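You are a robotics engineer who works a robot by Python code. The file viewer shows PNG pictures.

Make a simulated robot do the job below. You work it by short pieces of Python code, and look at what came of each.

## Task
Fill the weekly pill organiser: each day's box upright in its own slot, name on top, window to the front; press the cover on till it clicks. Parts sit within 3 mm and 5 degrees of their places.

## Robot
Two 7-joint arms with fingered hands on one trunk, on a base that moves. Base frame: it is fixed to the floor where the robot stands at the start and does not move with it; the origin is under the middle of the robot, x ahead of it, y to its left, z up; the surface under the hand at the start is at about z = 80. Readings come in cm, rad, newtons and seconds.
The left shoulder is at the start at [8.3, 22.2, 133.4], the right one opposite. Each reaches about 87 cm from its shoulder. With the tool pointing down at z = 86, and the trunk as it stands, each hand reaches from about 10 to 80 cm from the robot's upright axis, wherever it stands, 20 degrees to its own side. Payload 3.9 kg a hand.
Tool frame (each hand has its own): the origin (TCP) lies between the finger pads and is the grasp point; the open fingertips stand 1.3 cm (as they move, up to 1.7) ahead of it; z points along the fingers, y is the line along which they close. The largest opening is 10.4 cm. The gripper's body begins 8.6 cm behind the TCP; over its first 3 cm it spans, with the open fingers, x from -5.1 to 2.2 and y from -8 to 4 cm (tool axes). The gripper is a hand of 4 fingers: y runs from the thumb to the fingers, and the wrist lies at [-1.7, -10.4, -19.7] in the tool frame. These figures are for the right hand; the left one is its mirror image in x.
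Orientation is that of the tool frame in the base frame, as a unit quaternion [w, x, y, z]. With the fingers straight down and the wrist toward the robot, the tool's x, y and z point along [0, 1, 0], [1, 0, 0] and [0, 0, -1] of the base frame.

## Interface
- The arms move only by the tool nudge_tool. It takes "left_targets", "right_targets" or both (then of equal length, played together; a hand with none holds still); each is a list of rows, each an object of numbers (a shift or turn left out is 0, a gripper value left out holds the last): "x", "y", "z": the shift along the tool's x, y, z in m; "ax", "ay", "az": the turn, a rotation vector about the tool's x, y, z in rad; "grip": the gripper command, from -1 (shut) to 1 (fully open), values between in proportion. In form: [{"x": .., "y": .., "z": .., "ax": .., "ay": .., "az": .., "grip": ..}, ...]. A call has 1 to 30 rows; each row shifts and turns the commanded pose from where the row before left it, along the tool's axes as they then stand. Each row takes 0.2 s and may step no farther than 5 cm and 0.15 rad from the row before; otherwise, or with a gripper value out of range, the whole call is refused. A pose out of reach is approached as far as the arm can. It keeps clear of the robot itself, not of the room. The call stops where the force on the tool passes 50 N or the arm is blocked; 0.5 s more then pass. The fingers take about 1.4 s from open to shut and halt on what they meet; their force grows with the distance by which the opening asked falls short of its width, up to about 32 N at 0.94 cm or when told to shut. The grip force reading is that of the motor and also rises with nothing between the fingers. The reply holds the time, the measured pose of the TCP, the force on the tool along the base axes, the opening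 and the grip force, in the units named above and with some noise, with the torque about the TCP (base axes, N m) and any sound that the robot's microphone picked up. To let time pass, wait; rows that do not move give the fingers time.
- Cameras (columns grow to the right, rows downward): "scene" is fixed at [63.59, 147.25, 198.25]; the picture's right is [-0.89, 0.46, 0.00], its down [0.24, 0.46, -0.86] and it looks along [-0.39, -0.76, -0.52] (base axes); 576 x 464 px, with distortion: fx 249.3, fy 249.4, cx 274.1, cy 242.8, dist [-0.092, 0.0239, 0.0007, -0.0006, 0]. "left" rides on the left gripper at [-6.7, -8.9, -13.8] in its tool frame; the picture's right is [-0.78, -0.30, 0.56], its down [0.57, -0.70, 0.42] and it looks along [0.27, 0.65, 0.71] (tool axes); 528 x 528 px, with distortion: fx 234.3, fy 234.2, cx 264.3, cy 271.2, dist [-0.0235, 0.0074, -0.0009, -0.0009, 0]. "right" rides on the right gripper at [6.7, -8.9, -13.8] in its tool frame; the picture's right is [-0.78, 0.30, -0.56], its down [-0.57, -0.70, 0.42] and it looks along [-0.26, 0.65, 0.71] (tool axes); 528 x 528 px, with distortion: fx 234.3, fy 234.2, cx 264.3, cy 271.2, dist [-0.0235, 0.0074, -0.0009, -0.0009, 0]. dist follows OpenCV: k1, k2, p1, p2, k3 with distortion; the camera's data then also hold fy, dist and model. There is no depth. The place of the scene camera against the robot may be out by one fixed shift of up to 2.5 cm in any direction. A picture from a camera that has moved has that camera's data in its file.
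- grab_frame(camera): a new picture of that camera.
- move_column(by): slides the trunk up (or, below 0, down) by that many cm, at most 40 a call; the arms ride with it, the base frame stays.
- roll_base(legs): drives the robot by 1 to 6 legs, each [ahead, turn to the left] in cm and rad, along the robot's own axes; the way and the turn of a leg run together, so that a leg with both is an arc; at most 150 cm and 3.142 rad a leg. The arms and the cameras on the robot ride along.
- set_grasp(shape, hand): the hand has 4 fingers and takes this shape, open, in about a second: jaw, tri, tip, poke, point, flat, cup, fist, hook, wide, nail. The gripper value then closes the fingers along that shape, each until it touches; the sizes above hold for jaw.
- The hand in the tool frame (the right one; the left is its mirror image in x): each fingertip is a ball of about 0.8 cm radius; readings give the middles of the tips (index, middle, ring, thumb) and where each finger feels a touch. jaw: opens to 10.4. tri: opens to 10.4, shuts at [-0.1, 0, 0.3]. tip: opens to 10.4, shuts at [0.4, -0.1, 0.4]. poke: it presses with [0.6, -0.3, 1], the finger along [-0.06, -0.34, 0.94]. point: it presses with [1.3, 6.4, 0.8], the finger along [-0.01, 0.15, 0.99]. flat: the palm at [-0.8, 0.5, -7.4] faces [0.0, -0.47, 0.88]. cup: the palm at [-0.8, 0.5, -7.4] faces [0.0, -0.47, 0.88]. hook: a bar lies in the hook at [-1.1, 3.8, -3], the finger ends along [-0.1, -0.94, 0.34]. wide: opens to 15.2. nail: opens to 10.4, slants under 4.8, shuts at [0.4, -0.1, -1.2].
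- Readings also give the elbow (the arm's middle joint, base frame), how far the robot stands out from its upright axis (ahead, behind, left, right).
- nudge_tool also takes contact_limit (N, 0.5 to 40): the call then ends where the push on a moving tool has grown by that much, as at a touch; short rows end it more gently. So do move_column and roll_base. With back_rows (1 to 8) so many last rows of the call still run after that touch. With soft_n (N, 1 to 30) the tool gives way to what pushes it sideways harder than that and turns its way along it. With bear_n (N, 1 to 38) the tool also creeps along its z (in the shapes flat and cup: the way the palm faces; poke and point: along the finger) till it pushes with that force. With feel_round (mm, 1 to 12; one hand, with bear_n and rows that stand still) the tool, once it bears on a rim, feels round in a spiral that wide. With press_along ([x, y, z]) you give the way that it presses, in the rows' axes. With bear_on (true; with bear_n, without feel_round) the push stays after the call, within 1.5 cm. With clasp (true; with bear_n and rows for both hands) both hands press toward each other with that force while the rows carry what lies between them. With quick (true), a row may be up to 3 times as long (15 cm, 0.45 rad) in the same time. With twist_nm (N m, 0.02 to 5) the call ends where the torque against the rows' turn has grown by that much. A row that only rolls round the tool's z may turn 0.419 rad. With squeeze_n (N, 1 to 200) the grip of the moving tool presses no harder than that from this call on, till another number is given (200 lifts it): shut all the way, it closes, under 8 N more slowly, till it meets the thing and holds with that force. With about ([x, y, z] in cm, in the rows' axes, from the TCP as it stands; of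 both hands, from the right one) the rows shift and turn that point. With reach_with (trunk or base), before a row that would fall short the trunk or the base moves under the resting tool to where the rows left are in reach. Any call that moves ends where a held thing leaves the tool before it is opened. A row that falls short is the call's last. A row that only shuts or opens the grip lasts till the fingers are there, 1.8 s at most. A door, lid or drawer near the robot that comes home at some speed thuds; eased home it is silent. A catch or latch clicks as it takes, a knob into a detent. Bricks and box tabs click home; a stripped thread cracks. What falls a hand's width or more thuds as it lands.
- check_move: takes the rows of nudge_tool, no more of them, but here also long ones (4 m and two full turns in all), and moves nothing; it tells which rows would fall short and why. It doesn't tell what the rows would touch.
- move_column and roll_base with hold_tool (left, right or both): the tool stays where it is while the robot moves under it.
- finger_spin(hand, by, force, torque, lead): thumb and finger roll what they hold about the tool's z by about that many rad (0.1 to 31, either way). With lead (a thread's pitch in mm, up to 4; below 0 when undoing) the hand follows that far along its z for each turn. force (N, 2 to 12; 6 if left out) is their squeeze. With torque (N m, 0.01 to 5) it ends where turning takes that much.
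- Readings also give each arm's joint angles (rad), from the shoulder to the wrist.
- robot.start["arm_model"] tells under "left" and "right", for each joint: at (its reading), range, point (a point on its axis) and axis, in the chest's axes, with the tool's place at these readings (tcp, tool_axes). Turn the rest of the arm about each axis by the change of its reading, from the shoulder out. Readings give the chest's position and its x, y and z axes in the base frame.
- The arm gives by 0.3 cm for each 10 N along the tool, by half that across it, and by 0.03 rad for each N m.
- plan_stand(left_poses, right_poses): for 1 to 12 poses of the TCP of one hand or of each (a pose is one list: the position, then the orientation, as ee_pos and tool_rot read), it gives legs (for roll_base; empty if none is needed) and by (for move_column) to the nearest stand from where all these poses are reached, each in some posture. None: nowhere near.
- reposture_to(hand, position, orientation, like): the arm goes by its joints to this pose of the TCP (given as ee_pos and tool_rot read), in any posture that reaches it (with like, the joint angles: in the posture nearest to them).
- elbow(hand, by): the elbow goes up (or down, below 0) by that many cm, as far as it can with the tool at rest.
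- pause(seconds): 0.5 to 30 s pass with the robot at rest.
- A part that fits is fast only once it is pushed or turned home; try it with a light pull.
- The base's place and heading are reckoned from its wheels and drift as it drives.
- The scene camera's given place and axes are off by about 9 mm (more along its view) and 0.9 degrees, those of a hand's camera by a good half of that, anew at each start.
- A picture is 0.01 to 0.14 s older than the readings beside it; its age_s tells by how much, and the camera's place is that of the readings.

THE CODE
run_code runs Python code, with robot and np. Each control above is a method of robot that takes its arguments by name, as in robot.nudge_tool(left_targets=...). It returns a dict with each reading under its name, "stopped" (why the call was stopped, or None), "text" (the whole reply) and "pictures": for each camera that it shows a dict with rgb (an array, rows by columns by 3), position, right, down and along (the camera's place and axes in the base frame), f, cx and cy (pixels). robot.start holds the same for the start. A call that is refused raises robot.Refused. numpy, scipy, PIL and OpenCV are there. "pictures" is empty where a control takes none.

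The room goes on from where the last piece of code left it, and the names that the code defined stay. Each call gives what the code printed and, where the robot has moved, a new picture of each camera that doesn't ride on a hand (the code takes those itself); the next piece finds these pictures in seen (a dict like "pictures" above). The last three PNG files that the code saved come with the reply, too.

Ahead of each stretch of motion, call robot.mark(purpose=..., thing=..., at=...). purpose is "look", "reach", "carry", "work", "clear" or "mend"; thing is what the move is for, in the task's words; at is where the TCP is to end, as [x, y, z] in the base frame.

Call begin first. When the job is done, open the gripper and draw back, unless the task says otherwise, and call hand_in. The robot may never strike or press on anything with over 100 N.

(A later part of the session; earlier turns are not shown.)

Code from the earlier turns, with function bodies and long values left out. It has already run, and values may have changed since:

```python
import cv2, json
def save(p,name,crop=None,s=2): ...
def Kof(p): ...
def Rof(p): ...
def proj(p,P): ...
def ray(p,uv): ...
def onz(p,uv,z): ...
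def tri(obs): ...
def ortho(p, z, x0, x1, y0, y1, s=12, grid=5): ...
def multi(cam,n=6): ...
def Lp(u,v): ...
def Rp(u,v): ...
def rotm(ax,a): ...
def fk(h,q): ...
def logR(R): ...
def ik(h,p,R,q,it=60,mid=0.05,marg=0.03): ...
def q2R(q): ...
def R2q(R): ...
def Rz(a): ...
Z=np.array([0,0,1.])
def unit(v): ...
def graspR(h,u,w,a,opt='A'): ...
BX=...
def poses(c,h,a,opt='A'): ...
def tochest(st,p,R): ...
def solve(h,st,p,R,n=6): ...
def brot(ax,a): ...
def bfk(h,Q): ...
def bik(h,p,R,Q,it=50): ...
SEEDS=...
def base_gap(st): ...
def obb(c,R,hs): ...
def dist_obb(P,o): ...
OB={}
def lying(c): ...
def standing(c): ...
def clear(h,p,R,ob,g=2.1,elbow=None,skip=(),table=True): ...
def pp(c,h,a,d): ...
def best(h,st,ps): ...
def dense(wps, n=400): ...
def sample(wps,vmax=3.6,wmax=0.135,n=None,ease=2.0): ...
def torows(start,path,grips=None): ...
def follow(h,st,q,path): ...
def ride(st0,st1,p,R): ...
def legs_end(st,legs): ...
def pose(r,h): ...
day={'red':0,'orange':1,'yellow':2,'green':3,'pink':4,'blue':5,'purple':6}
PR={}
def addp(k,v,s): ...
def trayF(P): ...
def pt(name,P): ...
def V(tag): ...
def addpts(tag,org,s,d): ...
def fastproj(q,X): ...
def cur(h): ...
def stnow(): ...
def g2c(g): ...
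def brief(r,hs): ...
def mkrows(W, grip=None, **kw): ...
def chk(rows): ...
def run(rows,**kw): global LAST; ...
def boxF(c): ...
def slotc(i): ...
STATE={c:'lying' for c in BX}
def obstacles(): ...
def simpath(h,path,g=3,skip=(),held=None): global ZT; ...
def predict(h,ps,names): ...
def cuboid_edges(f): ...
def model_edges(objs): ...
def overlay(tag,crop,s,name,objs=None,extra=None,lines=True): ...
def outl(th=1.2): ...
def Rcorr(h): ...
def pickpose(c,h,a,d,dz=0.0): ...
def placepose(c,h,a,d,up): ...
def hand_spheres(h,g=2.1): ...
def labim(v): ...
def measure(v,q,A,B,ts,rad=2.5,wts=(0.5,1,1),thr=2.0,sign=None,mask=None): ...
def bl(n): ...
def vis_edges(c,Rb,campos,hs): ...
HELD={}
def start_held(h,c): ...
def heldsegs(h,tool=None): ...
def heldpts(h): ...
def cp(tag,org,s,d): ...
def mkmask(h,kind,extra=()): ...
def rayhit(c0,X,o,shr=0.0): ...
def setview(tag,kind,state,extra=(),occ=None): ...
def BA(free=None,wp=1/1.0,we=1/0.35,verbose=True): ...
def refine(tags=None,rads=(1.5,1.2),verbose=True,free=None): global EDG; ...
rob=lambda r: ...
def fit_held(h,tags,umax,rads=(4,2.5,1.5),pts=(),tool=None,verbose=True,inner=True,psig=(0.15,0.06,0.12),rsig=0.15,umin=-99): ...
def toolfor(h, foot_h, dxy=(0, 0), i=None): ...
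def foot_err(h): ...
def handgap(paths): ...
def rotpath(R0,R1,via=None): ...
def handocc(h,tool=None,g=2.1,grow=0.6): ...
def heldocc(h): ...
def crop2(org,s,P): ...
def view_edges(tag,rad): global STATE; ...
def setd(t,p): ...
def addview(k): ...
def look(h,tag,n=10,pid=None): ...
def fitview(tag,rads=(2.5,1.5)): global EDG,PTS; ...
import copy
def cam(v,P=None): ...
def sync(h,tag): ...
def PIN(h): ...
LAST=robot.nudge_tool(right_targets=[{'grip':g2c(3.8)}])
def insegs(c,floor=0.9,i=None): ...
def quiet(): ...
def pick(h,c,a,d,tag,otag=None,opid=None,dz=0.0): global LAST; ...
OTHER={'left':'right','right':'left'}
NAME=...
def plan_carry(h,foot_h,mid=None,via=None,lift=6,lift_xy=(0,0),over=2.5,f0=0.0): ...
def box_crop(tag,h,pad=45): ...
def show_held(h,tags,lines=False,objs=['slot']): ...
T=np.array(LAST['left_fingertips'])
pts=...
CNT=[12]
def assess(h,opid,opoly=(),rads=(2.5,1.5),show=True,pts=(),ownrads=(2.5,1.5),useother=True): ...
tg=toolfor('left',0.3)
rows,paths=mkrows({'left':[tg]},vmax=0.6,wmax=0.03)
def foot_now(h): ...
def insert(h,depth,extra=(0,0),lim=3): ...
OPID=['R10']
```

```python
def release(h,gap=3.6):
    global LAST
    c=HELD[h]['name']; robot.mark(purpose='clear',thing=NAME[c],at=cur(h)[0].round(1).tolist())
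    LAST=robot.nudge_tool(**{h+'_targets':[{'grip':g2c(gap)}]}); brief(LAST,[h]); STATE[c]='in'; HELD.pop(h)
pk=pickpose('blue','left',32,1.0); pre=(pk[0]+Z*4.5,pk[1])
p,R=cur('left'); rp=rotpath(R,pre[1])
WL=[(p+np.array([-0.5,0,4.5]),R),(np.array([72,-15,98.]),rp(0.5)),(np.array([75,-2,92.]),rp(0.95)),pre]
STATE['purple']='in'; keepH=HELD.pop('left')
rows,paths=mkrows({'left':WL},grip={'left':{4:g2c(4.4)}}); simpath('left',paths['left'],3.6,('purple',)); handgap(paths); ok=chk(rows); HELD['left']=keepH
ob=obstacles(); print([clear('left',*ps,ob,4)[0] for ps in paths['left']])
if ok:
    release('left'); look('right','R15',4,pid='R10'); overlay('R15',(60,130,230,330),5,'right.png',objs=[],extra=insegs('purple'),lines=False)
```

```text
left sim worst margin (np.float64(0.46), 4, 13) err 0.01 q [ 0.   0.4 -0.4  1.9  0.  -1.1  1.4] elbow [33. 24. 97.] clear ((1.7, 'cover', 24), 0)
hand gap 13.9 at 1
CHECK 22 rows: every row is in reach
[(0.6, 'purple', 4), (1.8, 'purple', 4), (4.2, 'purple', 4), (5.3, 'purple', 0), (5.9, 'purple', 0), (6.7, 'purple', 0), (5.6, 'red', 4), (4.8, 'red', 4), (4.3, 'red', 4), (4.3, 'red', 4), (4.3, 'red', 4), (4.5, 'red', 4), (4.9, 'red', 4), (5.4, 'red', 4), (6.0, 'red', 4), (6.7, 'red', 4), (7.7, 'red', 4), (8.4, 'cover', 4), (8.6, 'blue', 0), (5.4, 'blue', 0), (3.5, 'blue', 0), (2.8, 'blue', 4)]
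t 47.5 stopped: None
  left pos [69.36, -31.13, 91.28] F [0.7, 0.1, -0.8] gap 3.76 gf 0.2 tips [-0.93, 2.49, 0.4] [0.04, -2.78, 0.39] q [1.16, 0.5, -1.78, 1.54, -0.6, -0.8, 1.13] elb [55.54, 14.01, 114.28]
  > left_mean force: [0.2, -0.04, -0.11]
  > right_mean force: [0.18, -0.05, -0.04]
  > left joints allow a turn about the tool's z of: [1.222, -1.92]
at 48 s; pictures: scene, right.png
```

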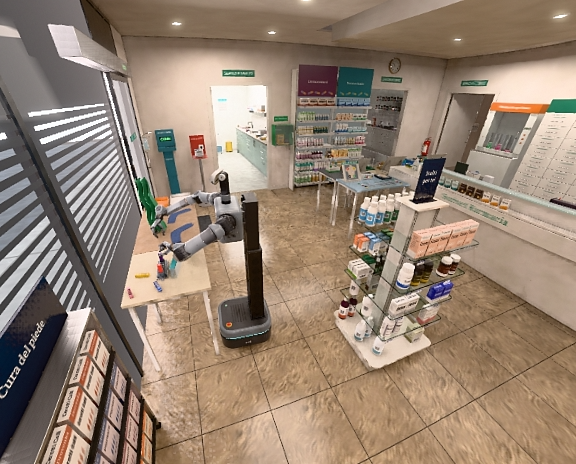

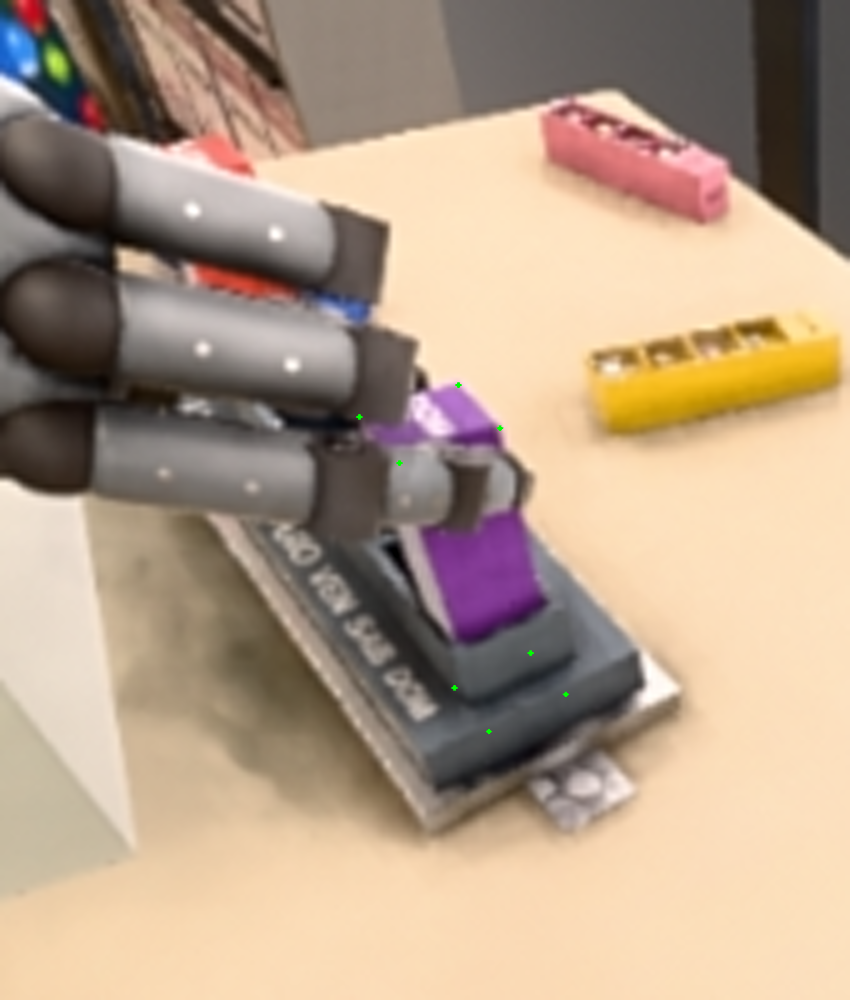

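```python
robot.mark(purpose='reach',thing=NAME['blue'],at=pre[0].round(1).tolist())
run(rows)
look('left','L16'); setview('L16','mid',STATE); refine(['L16'],rads=(3,1.5),verbose=False); quiet(); sync('left','L16')
print(np.round([PR[f'vL16_{i}'] for i in range(6)],3),[round(PR['blue'+k],3) for k in 'xya'],[round(PR['pink'+k],3) for k in 'xya'])
overlay('L16',(200,100,528,428),3,'left.png',objs=['blue','pink','yellow','slot','cover'],extra=insegs('red')+insegs('purple'))
```

```text
t 52.3 stopped: None
  left pos [75.47, 0.34, 86.04] F [0.1, -0.6, -0.1] gap 4.4 gf 0.0 tips [-0.84, 2.91, 0.41] [-0.03, -3.15, 0.33] q [0.45, 1.09, -1.04, 1.97, 0.19, -0.96, 2.22] elb [43.67, 35.11, 111.03]
  > left joints allow a turn about the tool's z of: [6.283, -1.745]
{'leftt0': -0.054, 'leftr0': 0.009, 'leftt1': 0.351, 'leftr1': -0.006, 'leftt2': -0.057, 'leftr2': -0.003, 'rightt0': -0.019, 'rightr0': -0.005, 'rightt1': 0.087, 'rightr1': -0.005, 'rightt2': 0.811, 'rightr2': -0.007, 'zt': 80.126, 'tx': 70.602, 'ty': -23.224, 'ta': -0.145, 'th': 4.764, 'pitch': 2.597, 'sw': 2.268, 'sd': 2.666, 'L': 9.893, 'W': 2.169, 'H': 2.496, 'cL': 19.1, 'cW': 3.996, 'cH': 8.93}
[-0.006 -0.08   0.003 -0.002  0.    -0.   ] [76.214, -4.136, 1.805] [94.373, -6.134, -1.379]
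at 52 s; pictures: scene, left.png
```

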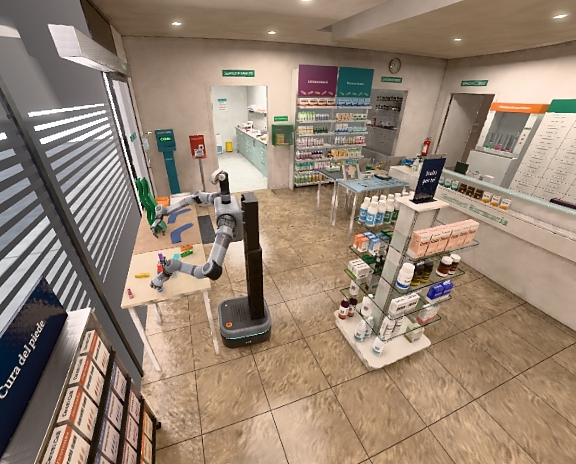

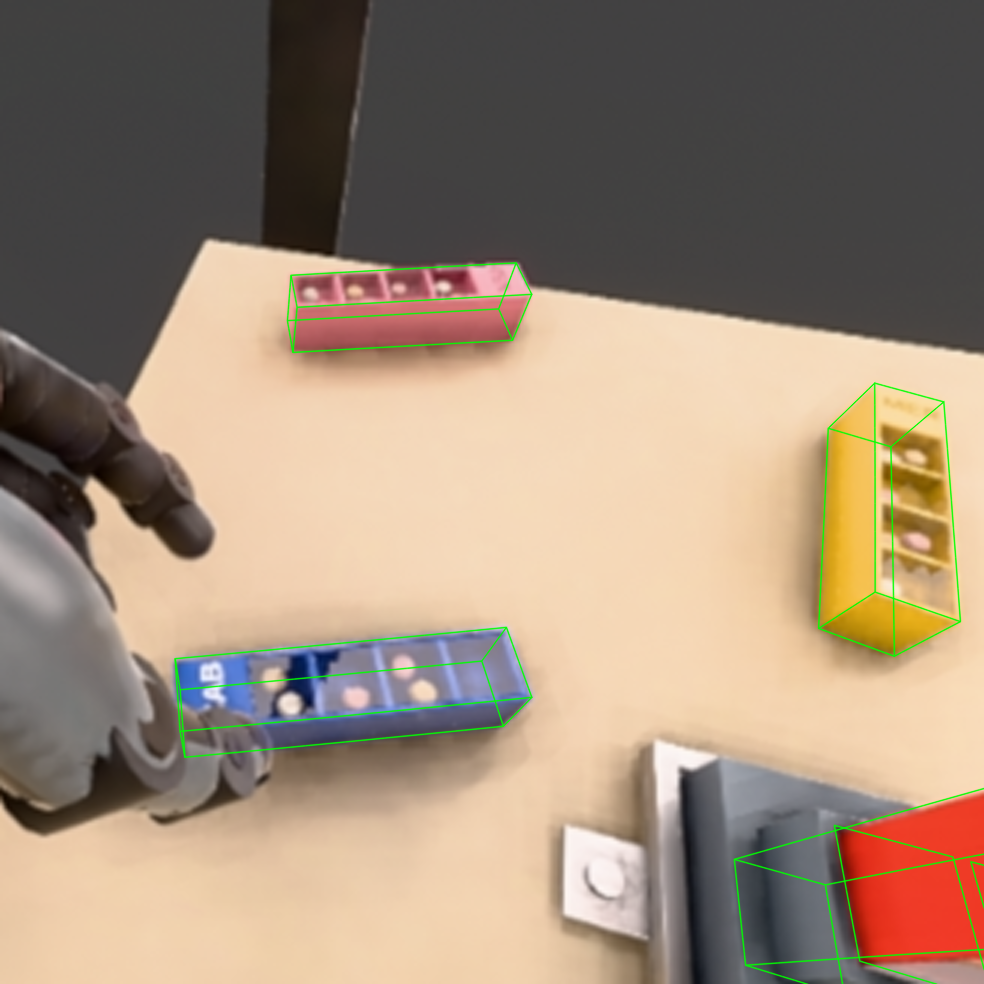

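```python
if pick('left','blue',32,1.05,'L17'):
    H0=copy.deepcopy(HELD['left']); fit_held('left',['L17'],2.5,rads=(6,4,2.5,1.5)); overlay('L17',(200,220,440,400),5,'left.png',objs=[],extra=heldsegs('left'))
    HELD['left']=H0
    rows,paths,ok,tg=plan_carry('left',0.8,mid=(73.5,-11,100),lift=7,lift_xy=(0,1),over=3)
```

```text
left sim worst margin (np.float64(0.56), 4, 0) err 0.01 q [ 0.1  0.6 -0.6  1.8  0.  -1.   1.8] elbow [ 36.  29. 100.] clear ((2.1, 'table', 12), 4)
t 54.6 stopped: None
  left pos [75.38, 0.32, 81.35] F [0.0, -0.8, 0.2] gap 4.4 gf 0.1 tips [-0.84, 2.91, 0.41] [-0.03, -3.15, 0.33] q [0.4, 1.0, -1.06, 1.84, 0.08, -0.89, 2.26] elb [42.66, 33.85, 108.55]
  > left joints allow a turn about the tool's z of: [6.283, -1.92]
t 56.5 stopped: None
  left pos [75.39, 0.32, 81.33] F [0.5, 0.0, 0.4] gap 1.68 gf 11.8 tips [-0.86, 1.41, 0.43] [0.19, -1.8, 0.14] q [0.4, 1.0, -1.06, 1.84, 0.08, -0.88, 2.26] elb [42.9, 33.48, 108.4]
  > left_mean force: [-0.12, 0.08, 0.11]
  > left_touch: [[-0.63, 0.94, 0.42], -, -, [-0.04, -1.17, 0.29]]
  > right_mean force: [0.14, -0.04, 0.12]
  > left joints allow a turn about the tool's z of: [6.283, -1.92]
L17 edges 111 view corr [-0.054 -0.067 -0.007 -0.002  0.002  0.   ]
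fit [('L17', 11, 0.02), ('L17', 41, -0.08), ('L17', 8, 0.0), ('L17', 37, -0.02), ('L17', 44, -0.38)] 
 dx [ 0.12 -0.04  0.09] drot deg [-1.6 -0.8 -3.2] pin [ 3.87  0.04 -0.17] pin0 [ 3.99  0.   -0.08]
left sim worst margin (np.float64(0.37), 4, 6) err 0.01 q [ 0.6  0.5 -1.2  1.7 -0.4 -0.7  0.3] elbow [ 47.  19. 103.] clear ((2.6, 'purple', 0), 20) held (0.1, 'purple', 18)
hand gap 16.4 at 20
low [80.9, 83.2, 86.9, 90.2, 91.9, 92.8, 93.3, 93.5, 93.5, 93.3, 93.0, 92.4, 91.7, 91.2, 90.7, 90.2, 89.7, 89.2, 88.6, 86.4, 85.7]
dist [4.9, 5.3, 7.1, 6.4, 4.9, 3.8, 3.0, 2.5, 2.3, 2.1, 1.7, 1.4, 2.3, 3.6, 4.6, 2.6, 1.1, 0.2, 0.1, 0.3, 0.4]
CHECK 21 rows: every row is in reach
at 56 s; pictures: scene, left.png
```

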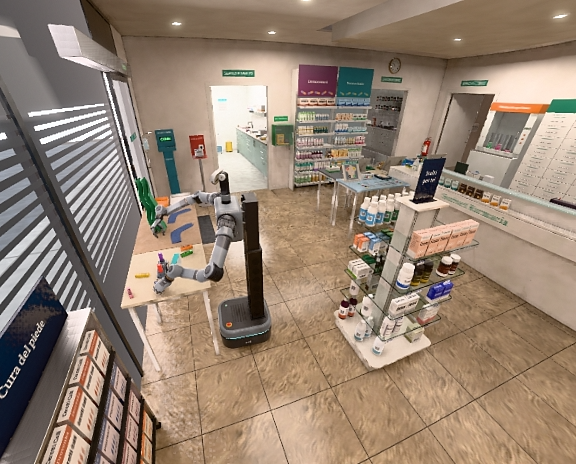

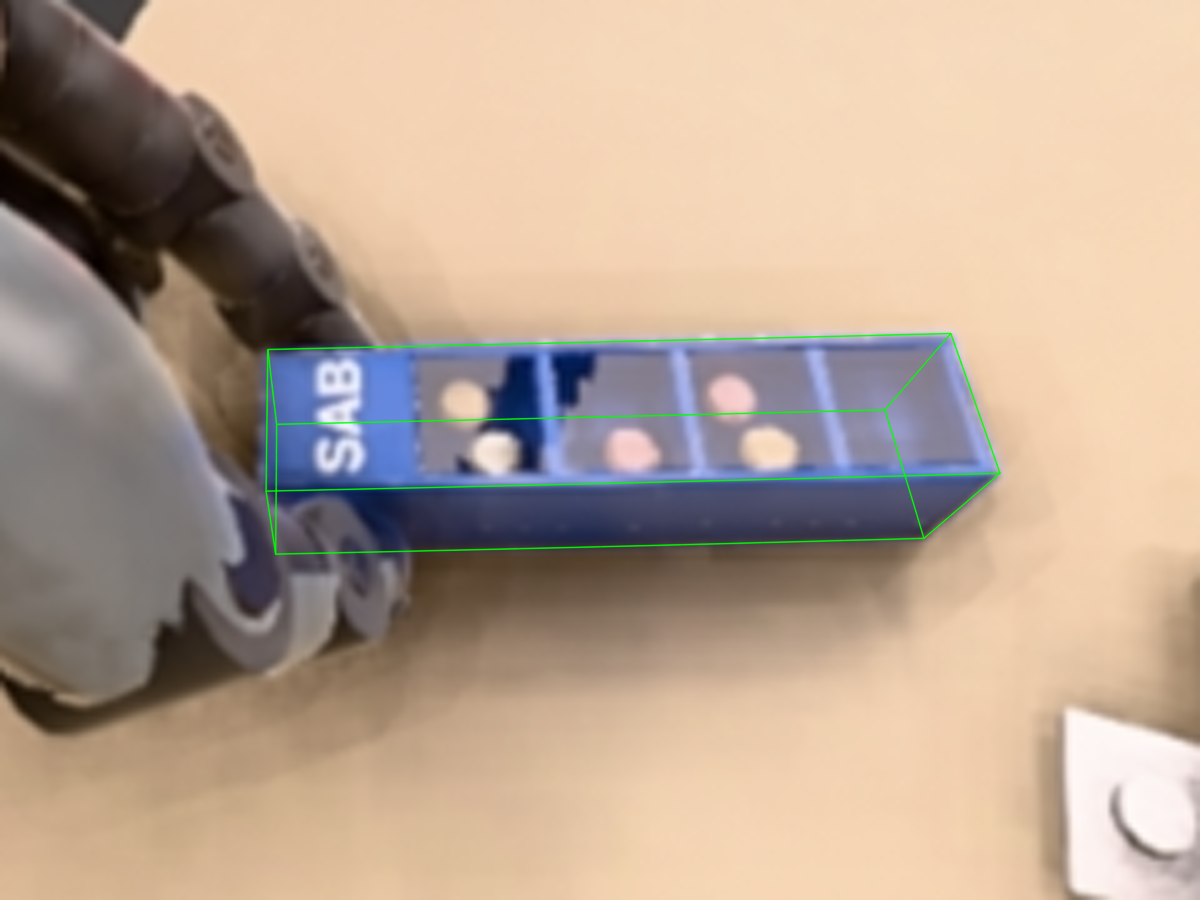

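```python
def plan_w(h,W,**kw):
    kw={**dict(vmax=3.8,wmax=0.146),**kw}
    rows,paths=mkrows({h:W},**kw); simpath(h,paths[h],2,held=heldpts(h)); handgap(paths)
    Hd=HELD[h]; hp=np.array([Hd['c']+Hd['R']@bl((a,b,z)) for a in np.linspace(-1,1,21) for b in(-1,0,1) for z in(0,.5,1)])
    ob=obstacles(); print('dist',[round(min(float(dist_obb(p+hp@R.T,o).min()) for o in ob.values()),1) for p,R in paths[h]])
    return rows,paths,chk(rows)
o,Rt=trayF(PR); p0,R0=cur('left'); tg=toolfor('left',0.7,(0,0.4)); rp=rotpath(R0,tg[1])
W=[(p0+np.array([0,1.5,7]),rp(0)),(np.array([74.5,-7,102.]),rp(0.5)),(tg[0]+Rt[:,1]*3+Z*3.5,rp(1.0)),tg]
rows,paths,ok=plan_w('left',W)
```

```text
left sim worst margin (np.float64(0.31), 4, 8) err 0.01 q [ 0.6  0.5 -1.1  1.7 -0.4 -0.7  0.3] elbow [ 46.  19. 102.] clear ((2.5, 'purple', 0), 22) held (0.4, 'red', 16)
hand gap 16.8 at 22
dist [4.9, 5.4, 6.9, 7.4, 6.5, 5.9, 5.6, 5.4, 5.2, 4.9, 4.5, 3.7, 2.9, 2.1, 1.5, 0.9, 0.4, 1.2, 3.1, 4.6, 2.4, 1.2, 0.7]
CHECK 23 rows: every row is in reach
at 56 s; pictures: scene
```

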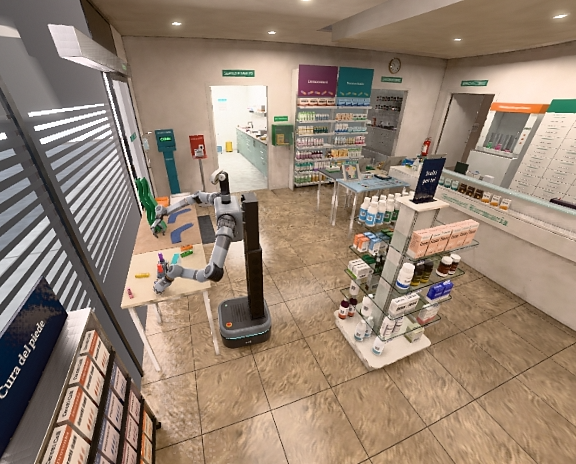

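```python
W=[(p0+np.array([0,1.0,7]),rp(0)),(np.array([74.5,-9,102.]),rp(0.45)),(np.array([71.5,-20,101.5]),rp(0.85)),(tg[0]+Rt[:,1]*1.5+Z*2.5,rp(1.0)),tg]
rows,paths,ok=plan_w('left',W)
hp=heldpts('left'); ob=obstacles(); dred=min(float(dist_obb(p+hp@R.T,ob['red']).min()) for p,R in paths['left']); print(dred)
if ok and dred>1.8:
    robot.mark(purpose='carry',thing=NAME['blue']+' to its slot',at=tg[0].round(1).tolist())
    run(rows); CNT[0]=17; assess('left','R10',rads=(4,2.5,1.5))
```

```text
left sim worst margin (np.float64(0.34), 4, 7) err 0.01 q [ 0.6  0.5 -1.2  1.7 -0.4 -0.7  0.3] elbow [ 47.  19. 103.] clear ((2.5, 'purple', 0), 21) held (0.7, 'tray', 21)
hand gap 16.8 at 21
dist [4.9, 5.3, 7.0, 6.6, 5.4, 4.8, 4.6, 4.5, 4.5, 4.4, 3.9, 3.2, 2.6, 2.3, 2.4, 3.0, 4.0, 5.1, 4.5, 2.4, 1.2, 0.7]
CHECK 22 rows: every row is in reach
2.287704079367179
t 61.3 stopped: None
  left pos [69.93, -27.9, 95.02] F [0.4, -0.4, -0.3] gap 1.62 gf 11.9 tips [-0.76, 1.29, 0.42] [0.05, -1.75, 0.25] q [1.1, 0.64, -1.65, 1.74, -0.48, -0.79, 0.92] elb [55.29, 18.68, 114.47]
  > left_touch: [[-0.71, 0.97, 0.39], -, -, [-0.12, -1.3, 0.29]]
  > left joints allow a turn about the tool's z of: [1.222, -2.094]
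L18 edges 236 view corr [ 0.061  0.072 -0.049 -0.     0.    -0.002]
foot-slot (tray axes) [-0.05  0.51  0.57] tilt deg [-0.1 -0.1 -0.1]
fit [('L18', 11, -0.0), ('L18', 43, -0.2), ('L18', 7, -0.74), ('L18', 38, -0.24), ('L18', 8, -0.22), ('L18', 36, 0.31), ('R18', 7, -0.03), ('R18', 4, 0.0), ('R18', 23, 0.01), ('R18', 4, -0.03), ('R18', 19, -0.02), ('R18', 2, 0.1), ('R18', 9, 0.13)] 
 dx [ 0.03 -0.09 -0.06] drot deg [-1.1  0.1 -1.5] pin [ 3.91  0.11 -0.04] pin0 [ 3.99  0.   -0.08]
foot-slot (tray axes) [0.   0.66 0.6 ] tilt deg [ 1.4  0.  -1.2]
L18 crop (208, 237, 444, 375) 4
R18 crop (63, 116, 201, 286) 6
at 61 s; pictures: scene, left.png, right.png
```

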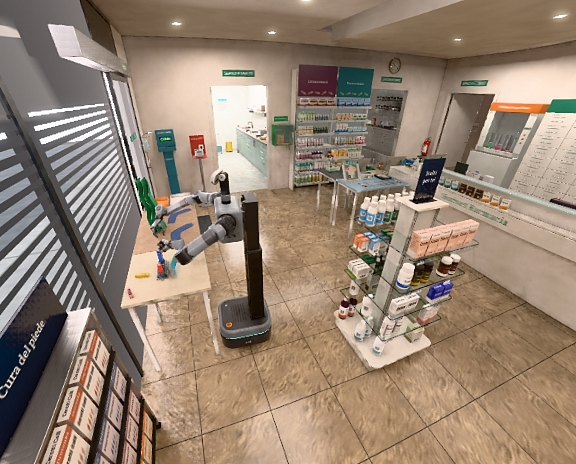

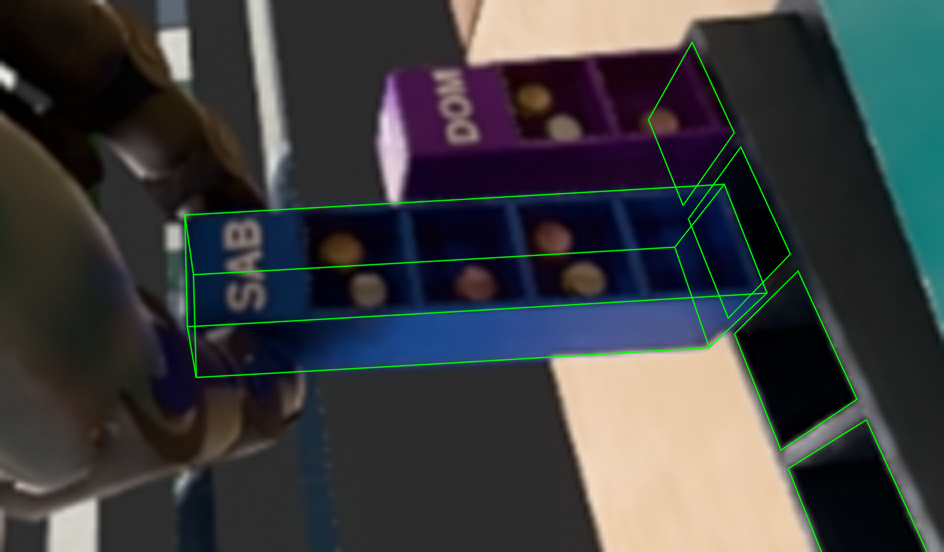

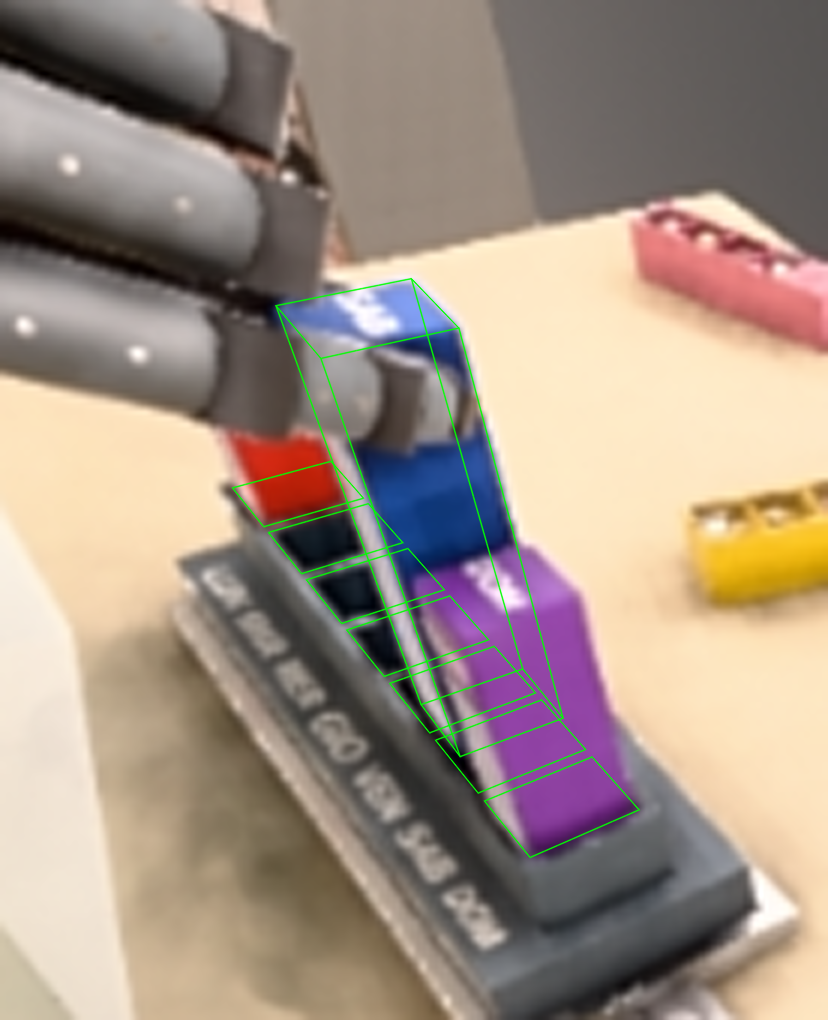

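```python
tg=toolfor('left',0.35)
rows,paths=mkrows({'left':[tg]},vmax=0.4,wmax=0.03); run(rows,contact_limit=3)
assess('left','R10')
```

```text
t 62.5 stopped: None
  left pos [69.86, -28.5, 94.81] F [0.5, 0.2, 0.6] gap 1.62 gf 11.6 tips [-0.76, 1.29, 0.42] [0.05, -1.75, 0.25] q [1.09, 0.62, -1.64, 1.71, -0.49, -0.81, 0.93] elb [55.15, 18.05, 113.76]
  > left_touch: [[-0.78, 0.86, 0.48], -, -, [-0.1, -1.3, 0.34]]
  > left joints allow a turn about the tool's z of: [1.222, -1.92]
L19 edges 223 view corr [-0.025 -0.027 -0.063 -0.     0.    -0.002]
foot-slot (tray axes) [0.06 0.01 0.41] tilt deg [ 0.4 -0.  -0. ]
fit [('L19', 11, 0.02), ('L19', 43, -0.36), ('L19', 7, -1.43), ('L19', 38, -0.2), ('L19', 8, -0.01), ('L19', 37, 0.24), ('R19', 6, -0.05), ('R19', 4, 0.01), ('R19', 6, -0.23), ('R19', 4, -0.03), ('R19', 19, 0.03), ('R19', 4, -0.22), ('R19', 8, -0.01)] 
 dx [0.   0.01 0.  ] drot deg [ 0.4 -0.1  0.1] pin [ 3.91  0.11 -0.04] pin0 [ 3.99  0.   -0.08]
foot-slot (tray axes) [ 0.07 -0.01  0.41] tilt deg [ 0.2 -0.1  0.3]
L19 crop (208, 237, 444, 376) 4
R19 crop (65, 119, 204, 289) 6
at 62 s; pictures: scene, left.png, right.png
```

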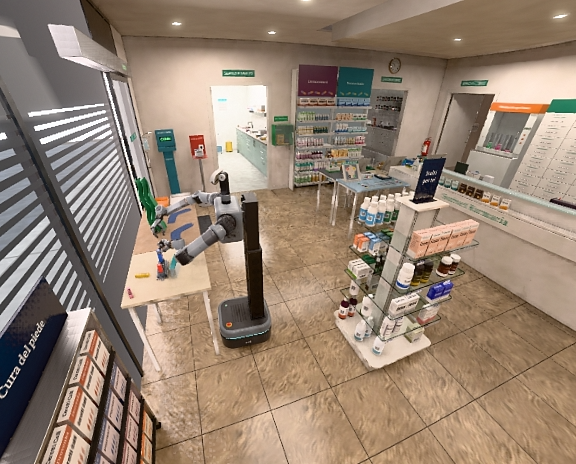

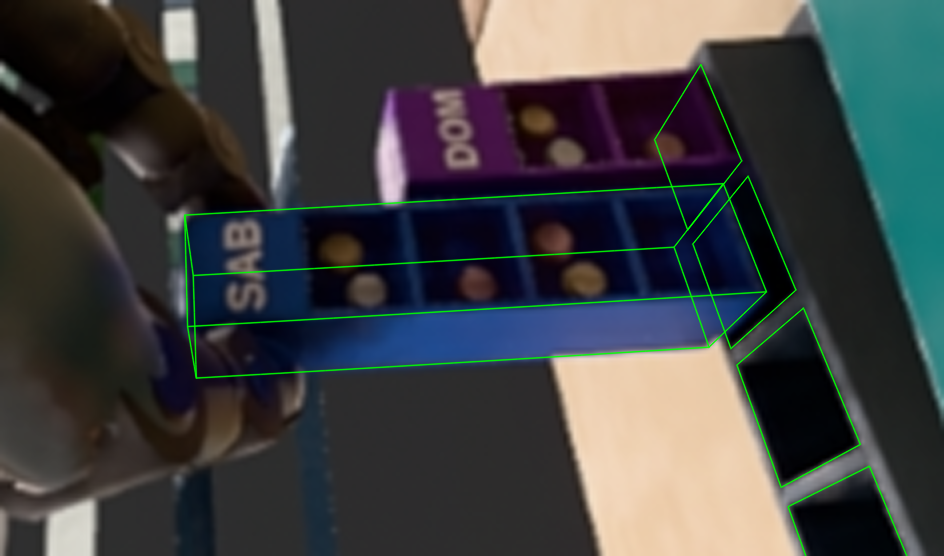

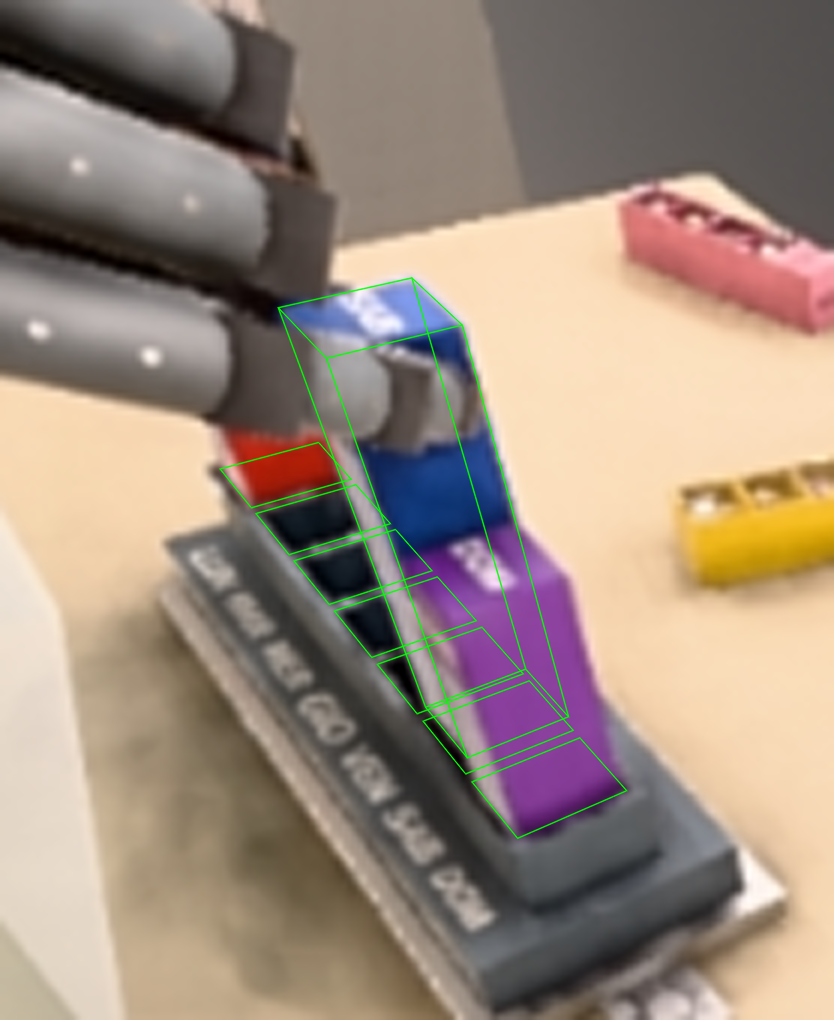

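```python
def obstacles():
    o,R=trayF(PR); ob={}
    ob['tray']=obb(o+Z*PR['th']/2,R,(PR['sd']/2+PR['wall'],3*PR['pitch']+PR['sw']/2+PR['wall'],PR['th']/2))
    ob['plinth']=obb(o+Z*PR['ph']/2,R,(3.4,10,PR['ph']/2))
    ob['cover']=obb((PR['cx'],PR['cy'],PR['zt']+PR['cH']/2),Rz(PR['ca']),(PR['cW']/2,PR['cL']/2,PR['cH']/2)); ob['wall']=OB['wall']
    for c in BX:
        if STATE[c]=='lying': m,u=boxF(c); ob[c]=obb(m,Rz(PR[c+'a']),(PR['L']/2,PR['W']/2,PR['H']/2))
        elif STATE[c]=='in': ob[c]=obb(np.r_[slotc(day[c])[:2],PR['zt']+0.92+PR['L']/2],R,(PR['H']/2,PR['W']/2,PR['L']/2))
    return ob
insert('left',1.8)
```

```text
end clearance [(0.3, 'purple', 0), (2.8, 'cover', 24), (6.2, 'tray', 4)]
t 64.6 stopped: None
  left pos [69.76, -28.5, 92.49] F [0.5, 0.8, -1.4] gap 1.62 gf 12.0 tips [-0.76, 1.29, 0.42] [0.05, -1.75, 0.25] q [1.05, 0.59, -1.65, 1.65, -0.55, -0.79, 0.96] elb [54.55, 17.5, 112.6]
  > left_touch: [[-0.74, 0.93, 0.44], -, -, [-0.03, -1.19, 0.29]]
  > left joints allow a turn about the tool's z of: [1.222, -1.92]
foot-slot (tray axes) [-0.02 -0.1  -1.78] tilt deg [ 0.3 -0.2  0.3]
L20 crop (208, 237, 444, 376) 4
R20 crop (72, 137, 207, 300) 7
at 65 s; pictures: scene, left.png, right.png
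```

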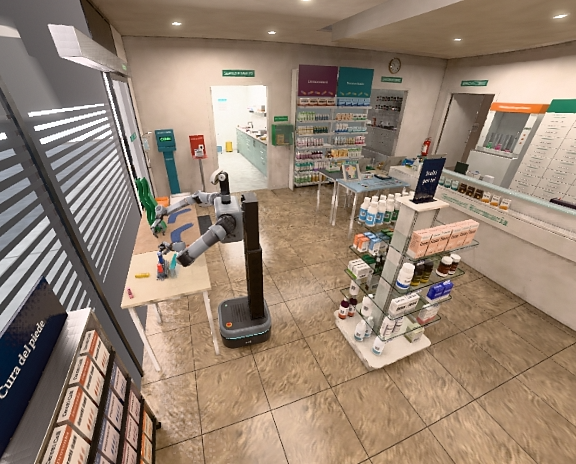

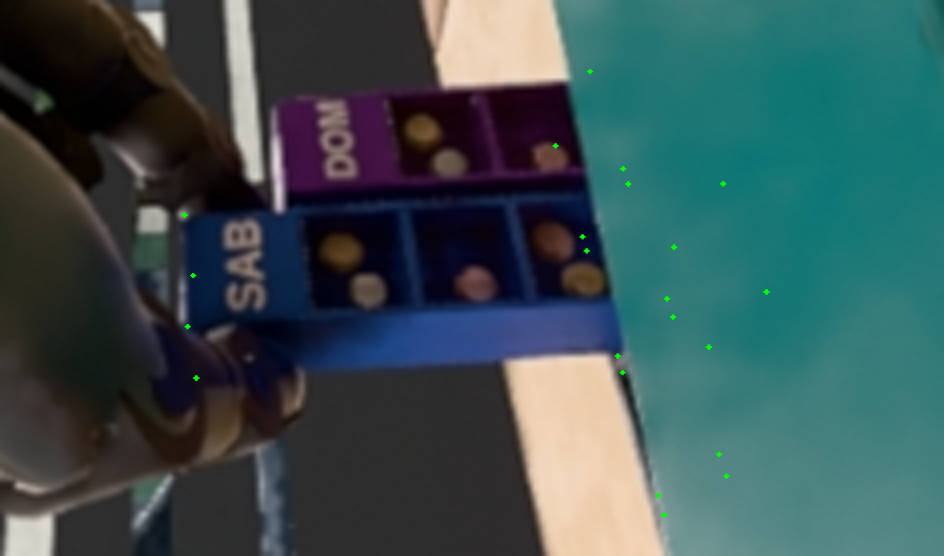

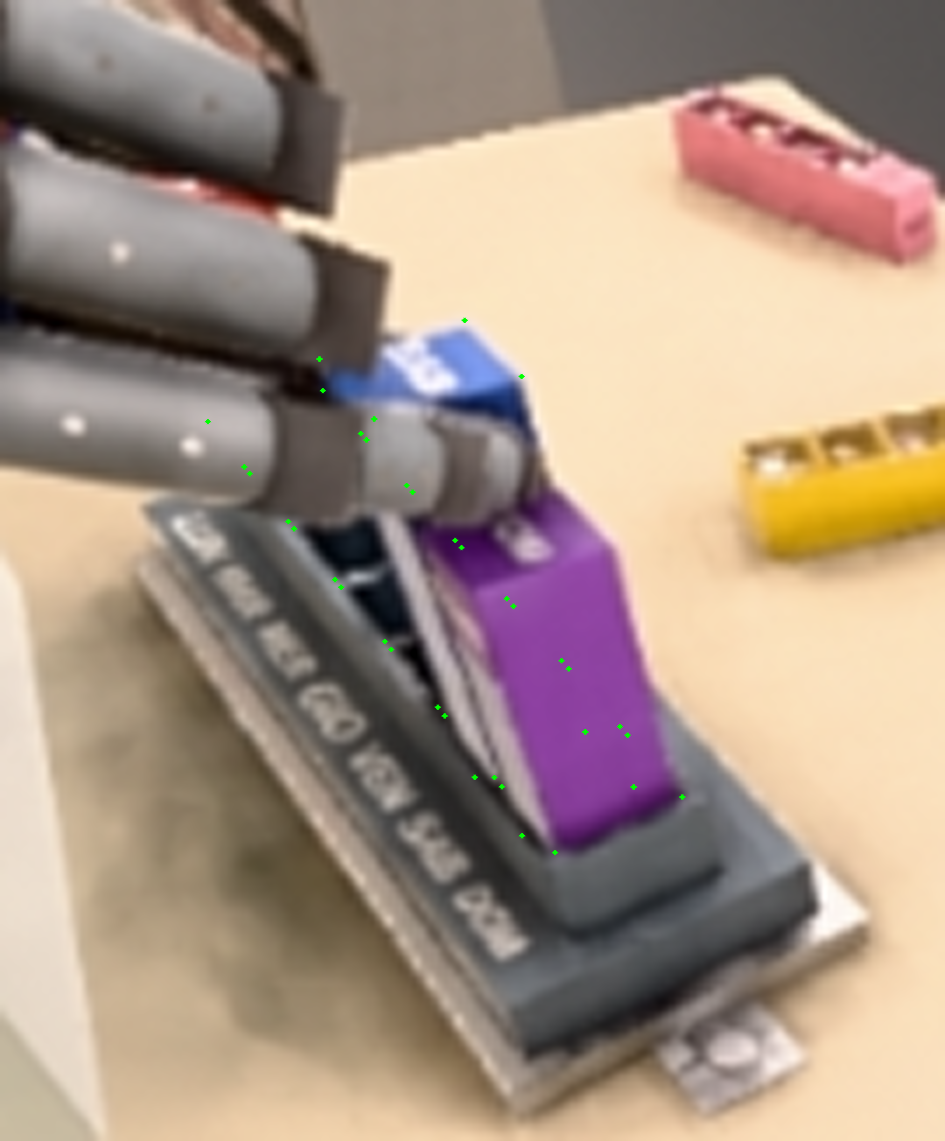

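```python
release('left',3.4); look('right','R21',4,pid='R10'); look('left','L21',4)
overlay('R21',(72,137,207,300),7,'right.png',objs=[],extra=insegs('blue')+insegs('purple'),lines=False); overlay('L21',(208,237,444,376),4,'left.png',objs=[],extra=insegs('blue')+insegs('purple'),lines=False)
```

```text
t 66.2 stopped: None
  left pos [69.77, -28.51, 92.47] F [0.4, 0.2, 0.0] gap 3.5 gf 0.0 tips [-0.92, 2.38, 0.39] [0.01, -2.58, 0.32] q [1.05, 0.59, -1.64, 1.65, -0.55, -0.79, 0.96] elb [54.79, 17.44, 112.52]
  > left_mean force: [0.15, 0.06, -0.38]
  > right_mean force: [0.15, -0.06, 0.09]
  > left joints allow a turn about the tool's z of: [1.222, -1.92]
at 66 s; pictures: scene, right.png, left.png
```

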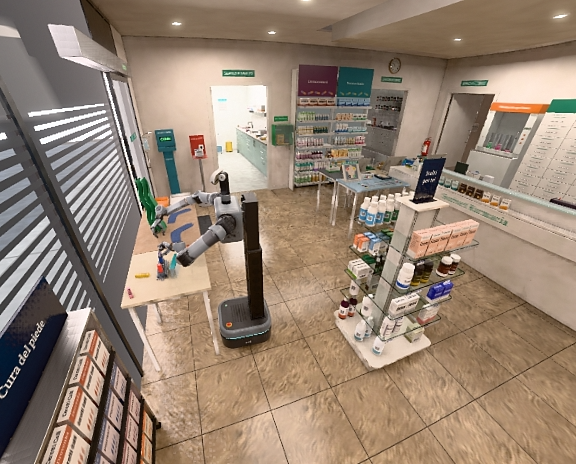

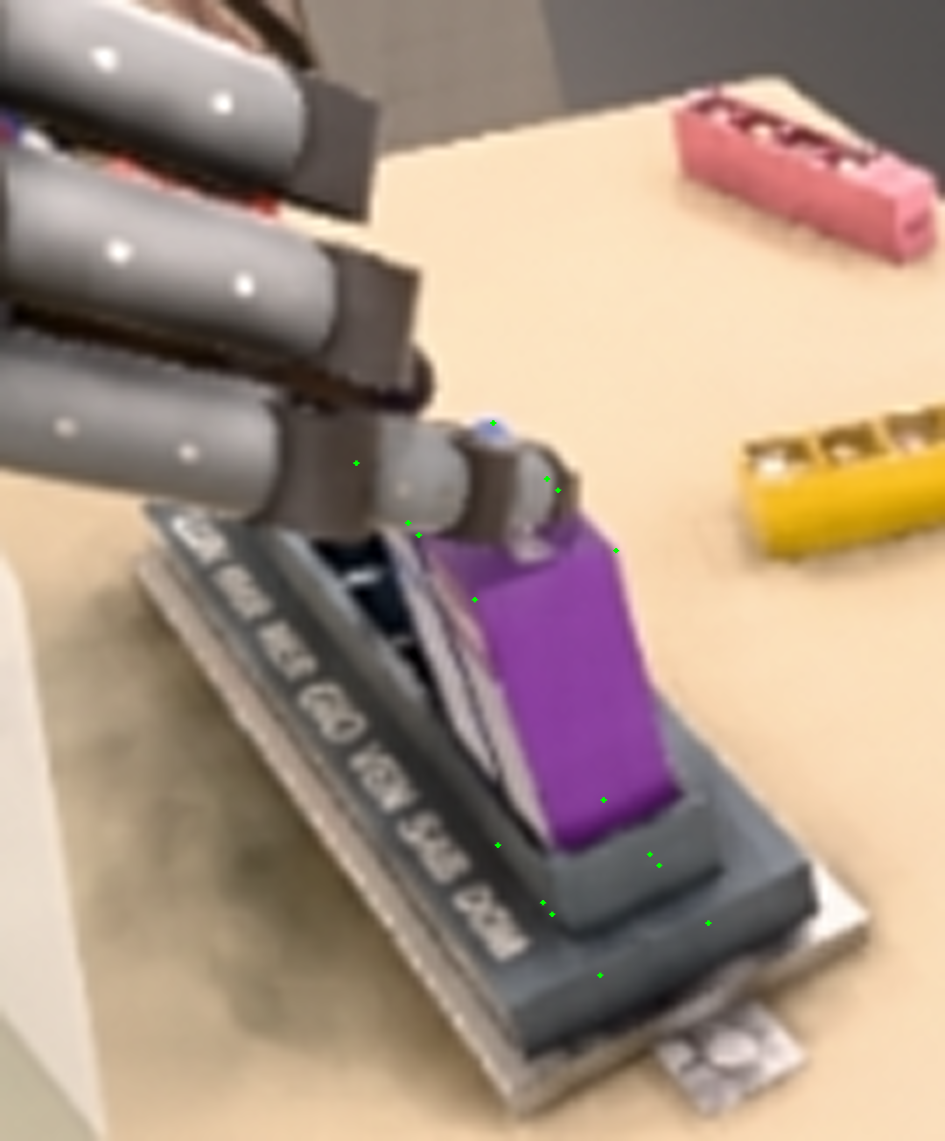

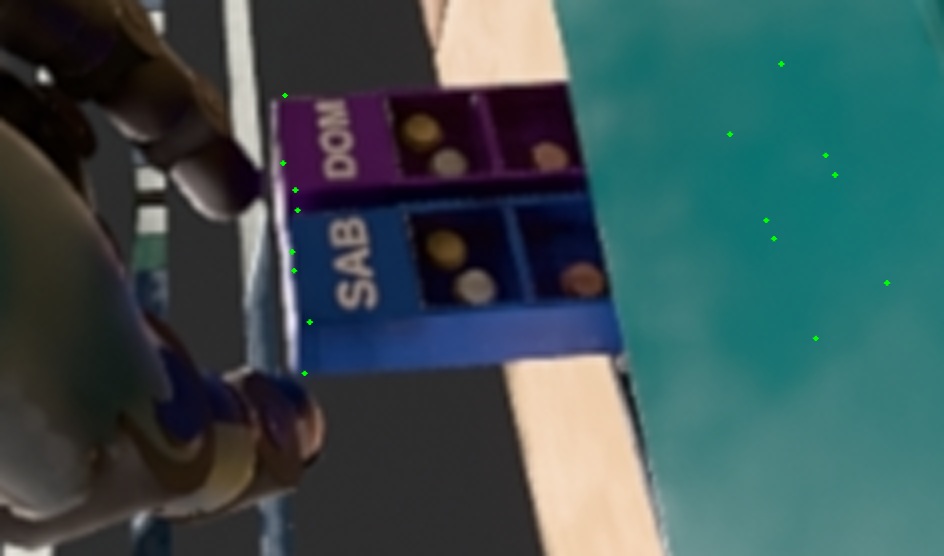

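```python
S_=stnow(); print(S_)
cands=[]
for t1 in [0.3,0.45,0.6,0.75,0.9]:
    for d in [3,5,7,9]:
        for legs in ([[d,t1]],[[0,t1*0.5],[d,t1*0.5]]):
            e=legs_end(S_,legs); g=min(base_gap(legs_end(S_,legs[:-1]+[[legs[-1][0]*f,legs[-1][1]*f]])) for f in np.linspace(0,1,8))
            if g>2.2:
                for z in [116,120,124]: cands.append((legs,e+(z,),g))
PS=[pickpose('yellow','right',22,1.5),placepose('yellow','right',22,1.5,1.2),placepose('yellow','right',22,1.5,7),pickpose('pink','right',30,1.05),placepose('pink','right',30,1.05,2.1),placepose('pink','right',30,1.05,7)]
PP=[];RR=[];QQ=[]
for l,st,g in cands:
    for ps in PS:
        pc,Rc=tochest(st,*ps)
        for s in SEEDS: PP.append(pc);RR.append(Rc);QQ.append(s)
Q,mg,P=bik('right',np.array(PP),np.array(RR),np.array(QQ),it=70); mg=mg.reshape(len(cands),len(PS),4).max(2)
for i in np.argsort(-mg.min(1))[:14]: print(cands[i][0],np.round(cands[i][1],2),round(cands[i][2],1),mg[i].round(2))
ob=obstacles()
for a,d in [(18,1.2),(20,1.2),(22,1.2),(22,1.5)]: print(a,d,clear('right',*pickpose('yellow','right',a,d),ob,4.4,None,('yellow',)),clear('right',*placepose('yellow','right',a,d,1.8),ob,3.4,None,('yellow',)))
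```

```text
(15.02, -5.42, np.float64(-0.22899496645678627), 123.8)
[[5, 0.45]] [ 19.98  -5.44   0.22 124.  ] 3.0 [0.45 0.46 0.31 1.11 0.39 0.31]
[[0, 0.225], [5, 0.225]] [ 19.98  -4.88   0.22 124.  ] 2.9 [0.38 0.46 0.32 1.11 0.4  0.29]
[[0, 0.3], [3, 0.3]] [ 17.94  -4.76   0.37 124.  ] 5.2 [0.48 0.45 0.32 1.17 0.4  0.27]
[[3, 0.6]] [ 17.97  -5.21   0.37 124.  ] 3.4 [0.52 0.45 0.28 1.17 0.39 0.26]
[[0, 0.225], [3, 0.225]] [ 18.    -5.1    0.22 120.  ] 4.9 [0.32 0.4  0.26 1.11 0.36 0.27]
[[3, 0.45]] [ 17.99  -5.43   0.22 120.  ] 3.4 [0.32 0.4  0.26 1.11 0.35 0.27]
[[0, 0.375], [3, 0.375]] [ 17.84  -4.44   0.52 124.  ] 4.8 [0.69 0.42 0.25 1.2  0.38 0.26]
[[0, 0.45], [3, 0.45]] [ 17.7   -4.14   0.67 124.  ] 3.7 [0.68 0.42 0.25 1.1  0.4  0.28]
[[3, 0.75]] [ 17.92  -4.99   0.52 124.  ] 3.4 [0.7  0.42 0.24 1.19 0.37 0.25]
[[0, 0.3], [5, 0.3]] [ 19.88  -4.33   0.37 124.  ] 3.2 [0.72 0.42 0.24 1.2  0.36 0.23]
[[3, 0.9]] [ 17.85  -4.78   0.67 124.  ] 3.4 [0.7  0.4  0.23 1.09 0.38 0.26]
[[5, 0.6]] [ 19.93  -5.07   0.37 124.  ] 3.4 [0.73 0.41 0.24 1.2  0.35 0.22]
[[0, 0.375], [5, 0.375]] [ 19.72  -3.79   0.52 124.  ] 2.9 [0.72 0.4  0.22 1.1  0.36 0.26]
[[5, 0.9]] [ 19.74  -4.36   0.67 124.  ] 2.2 [0.77 0.38 0.21 1.01 0.36 0.24]
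18 1.2 [(2.5, 'table', 5), (8.7, 'pink', 1), (9.7, 'wall', 14)] [(-0.2, 'cover', 24), (0.8, 'red', 0), (2.7, 'blue', 5)]
20 1.2 [(2.5, 'table', 1), (8.7, 'pink', 1), (9.3, 'wall', 23)] [(-0.1, 'cover', 24), (0.8, 'red', 0), (2.7, 'blue', 5)]
22 1.2 [(2.4, 'table', 1), (8.7, 'pink', 1), (8.7, 'wall', 23)] [(0.0, 'cover', 24), (0.8, 'red', 0), (2.7, 'blue', 5)]
22 1.5 [(2.4, 'table', 1), (8.7, 'pink', 1), (9.0, 'wall', 23)] [(0.0, 'cover', 24), (0.6, 'red', 0), (2.7, 'blue', 5)]
at 66 s; pictures: none, as the robot has not moved
```

```python
for a,d in [(26,1.05),(28,1.05),(30,1.05),(32,1.05)]: print(a,d,clear('right',*pickpose('yellow','right',a,d),ob,4.4,None,('yellow',))[:2],clear('right',*placepose('yellow','right',a,d,2.0),ob,3.4,None,('yellow',))[:2],(lambda ps:(ps[0]+ps[1]@[6.7,-8.9,-13.8]).round(1))(placepose('yellow','right',a,d,2.0)), clear('right',*placepose('pink','right',a,d,2.0),ob,3.4,None,('pink',))[:2])
PS=[pickpose('yellow','right',30,1.05),placepose('yellow','right',30,1.05,2),placepose('yellow','right',30,1.05,7),pickpose('pink','right',32,1.05),placepose('pink','right',32,1.05,2.1),placepose('pink','right',32,1.05,7)]
PP=[];RR=[];QQ=[]
for l,st,g in cands:
    for ps in PS:
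        pc,Rc=tochest(st,*ps)
        for s in SEEDS: PP.append(pc);RR.append(Rc);QQ.append(s)
Q,mg,P=bik('right',np.array(PP),np.array(RR),np.array(QQ),it=70); mg=mg.reshape(len(cands),len(PS),4).max(2)
for i in np.argsort(-mg.min(1))[:10]: print(cands[i][0],np.round(cands[i][1],2),round(cands[i][2],1),mg[i].round(2))
```

```text
26 1.05 [(2.3, 'table', 1), (7.3, 'wall', 23)] [(0.7, 'cover', 24), (1.0, 'red', 0)] [ 54.  -25.5  90.6] [(0.1, 'blue', 4), (1.1, 'purple', 5)]
28 1.05 [(2.3, 'table', 1), (6.7, 'wall', 23)] [(1.0, 'red', 0), (1.1, 'cover', 24)] [ 54.  -25.5  91.2] [(0.1, 'blue', 4), (1.1, 'purple', 5)]
30 1.05 [(2.2, 'table', 1), (6.1, 'wall', 23)] [(1.0, 'red', 0), (1.6, 'cover', 24)] [ 54.  -25.5  91.7] [(0.1, 'blue', 4), (1.2, 'purple', 5)]
32 1.05 [(2.1, 'table', 12), (5.5, 'wall', 23)] [(1.0, 'red', 0), (2.0, 'cover', 24)] [ 54.  -25.5  92.3] [(0.1, 'blue', 4), (1.2, 'purple', 5)]
[[0, 0.375], [5, 0.375]] [ 19.72  -3.79   0.52 124.  ] 2.9 [0.32 0.3  0.16 1.11 0.35 0.26]
[[5, 0.9]] [ 19.74  -4.36   0.67 124.  ] 2.2 [0.55 0.29 0.15 1.02 0.35 0.23]
[[5, 0.75]] [ 19.85  -4.71   0.52 124.  ] 3.2 [0.49 0.29 0.15 1.11 0.33 0.23]
[[0, 0.45], [3, 0.45]] [ 17.7   -4.14   0.67 120.  ] 3.7 [0.49 0.22 0.15 1.01 0.29 0.21]
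[[3, 0.9]] [ 17.85  -4.78   0.67 120.  ] 3.4 [0.51 0.2  0.14 1.01 0.28 0.2 ]
[[0, 0.375], [3, 0.375]] [ 17.84  -4.44   0.52 120.  ] 4.8 [0.32 0.22 0.1  1.1  0.28 0.21]
[[5, 0.9]] [ 19.74  -4.36   0.67 120.  ] 2.2 [0.58 0.18 0.1  0.92 0.25 0.17]
[[0, 0.3], [5, 0.3]] [ 19.88  -4.33   0.37 120.  ] 3.2 [0.47 0.21 0.09 1.12 0.25 0.14]
[[3, 0.75]] [ 17.92  -4.99   0.52 120.  ] 3.4 [0.43 0.21 0.09 1.1  0.27 0.2 ]
[[5, 0.6]] [ 19.93  -5.07   0.37 120.  ] 3.4 [0.54 0.2  0.08 1.12 0.24 0.13]
at 66 s; pictures: none, as the robot has not moved
```

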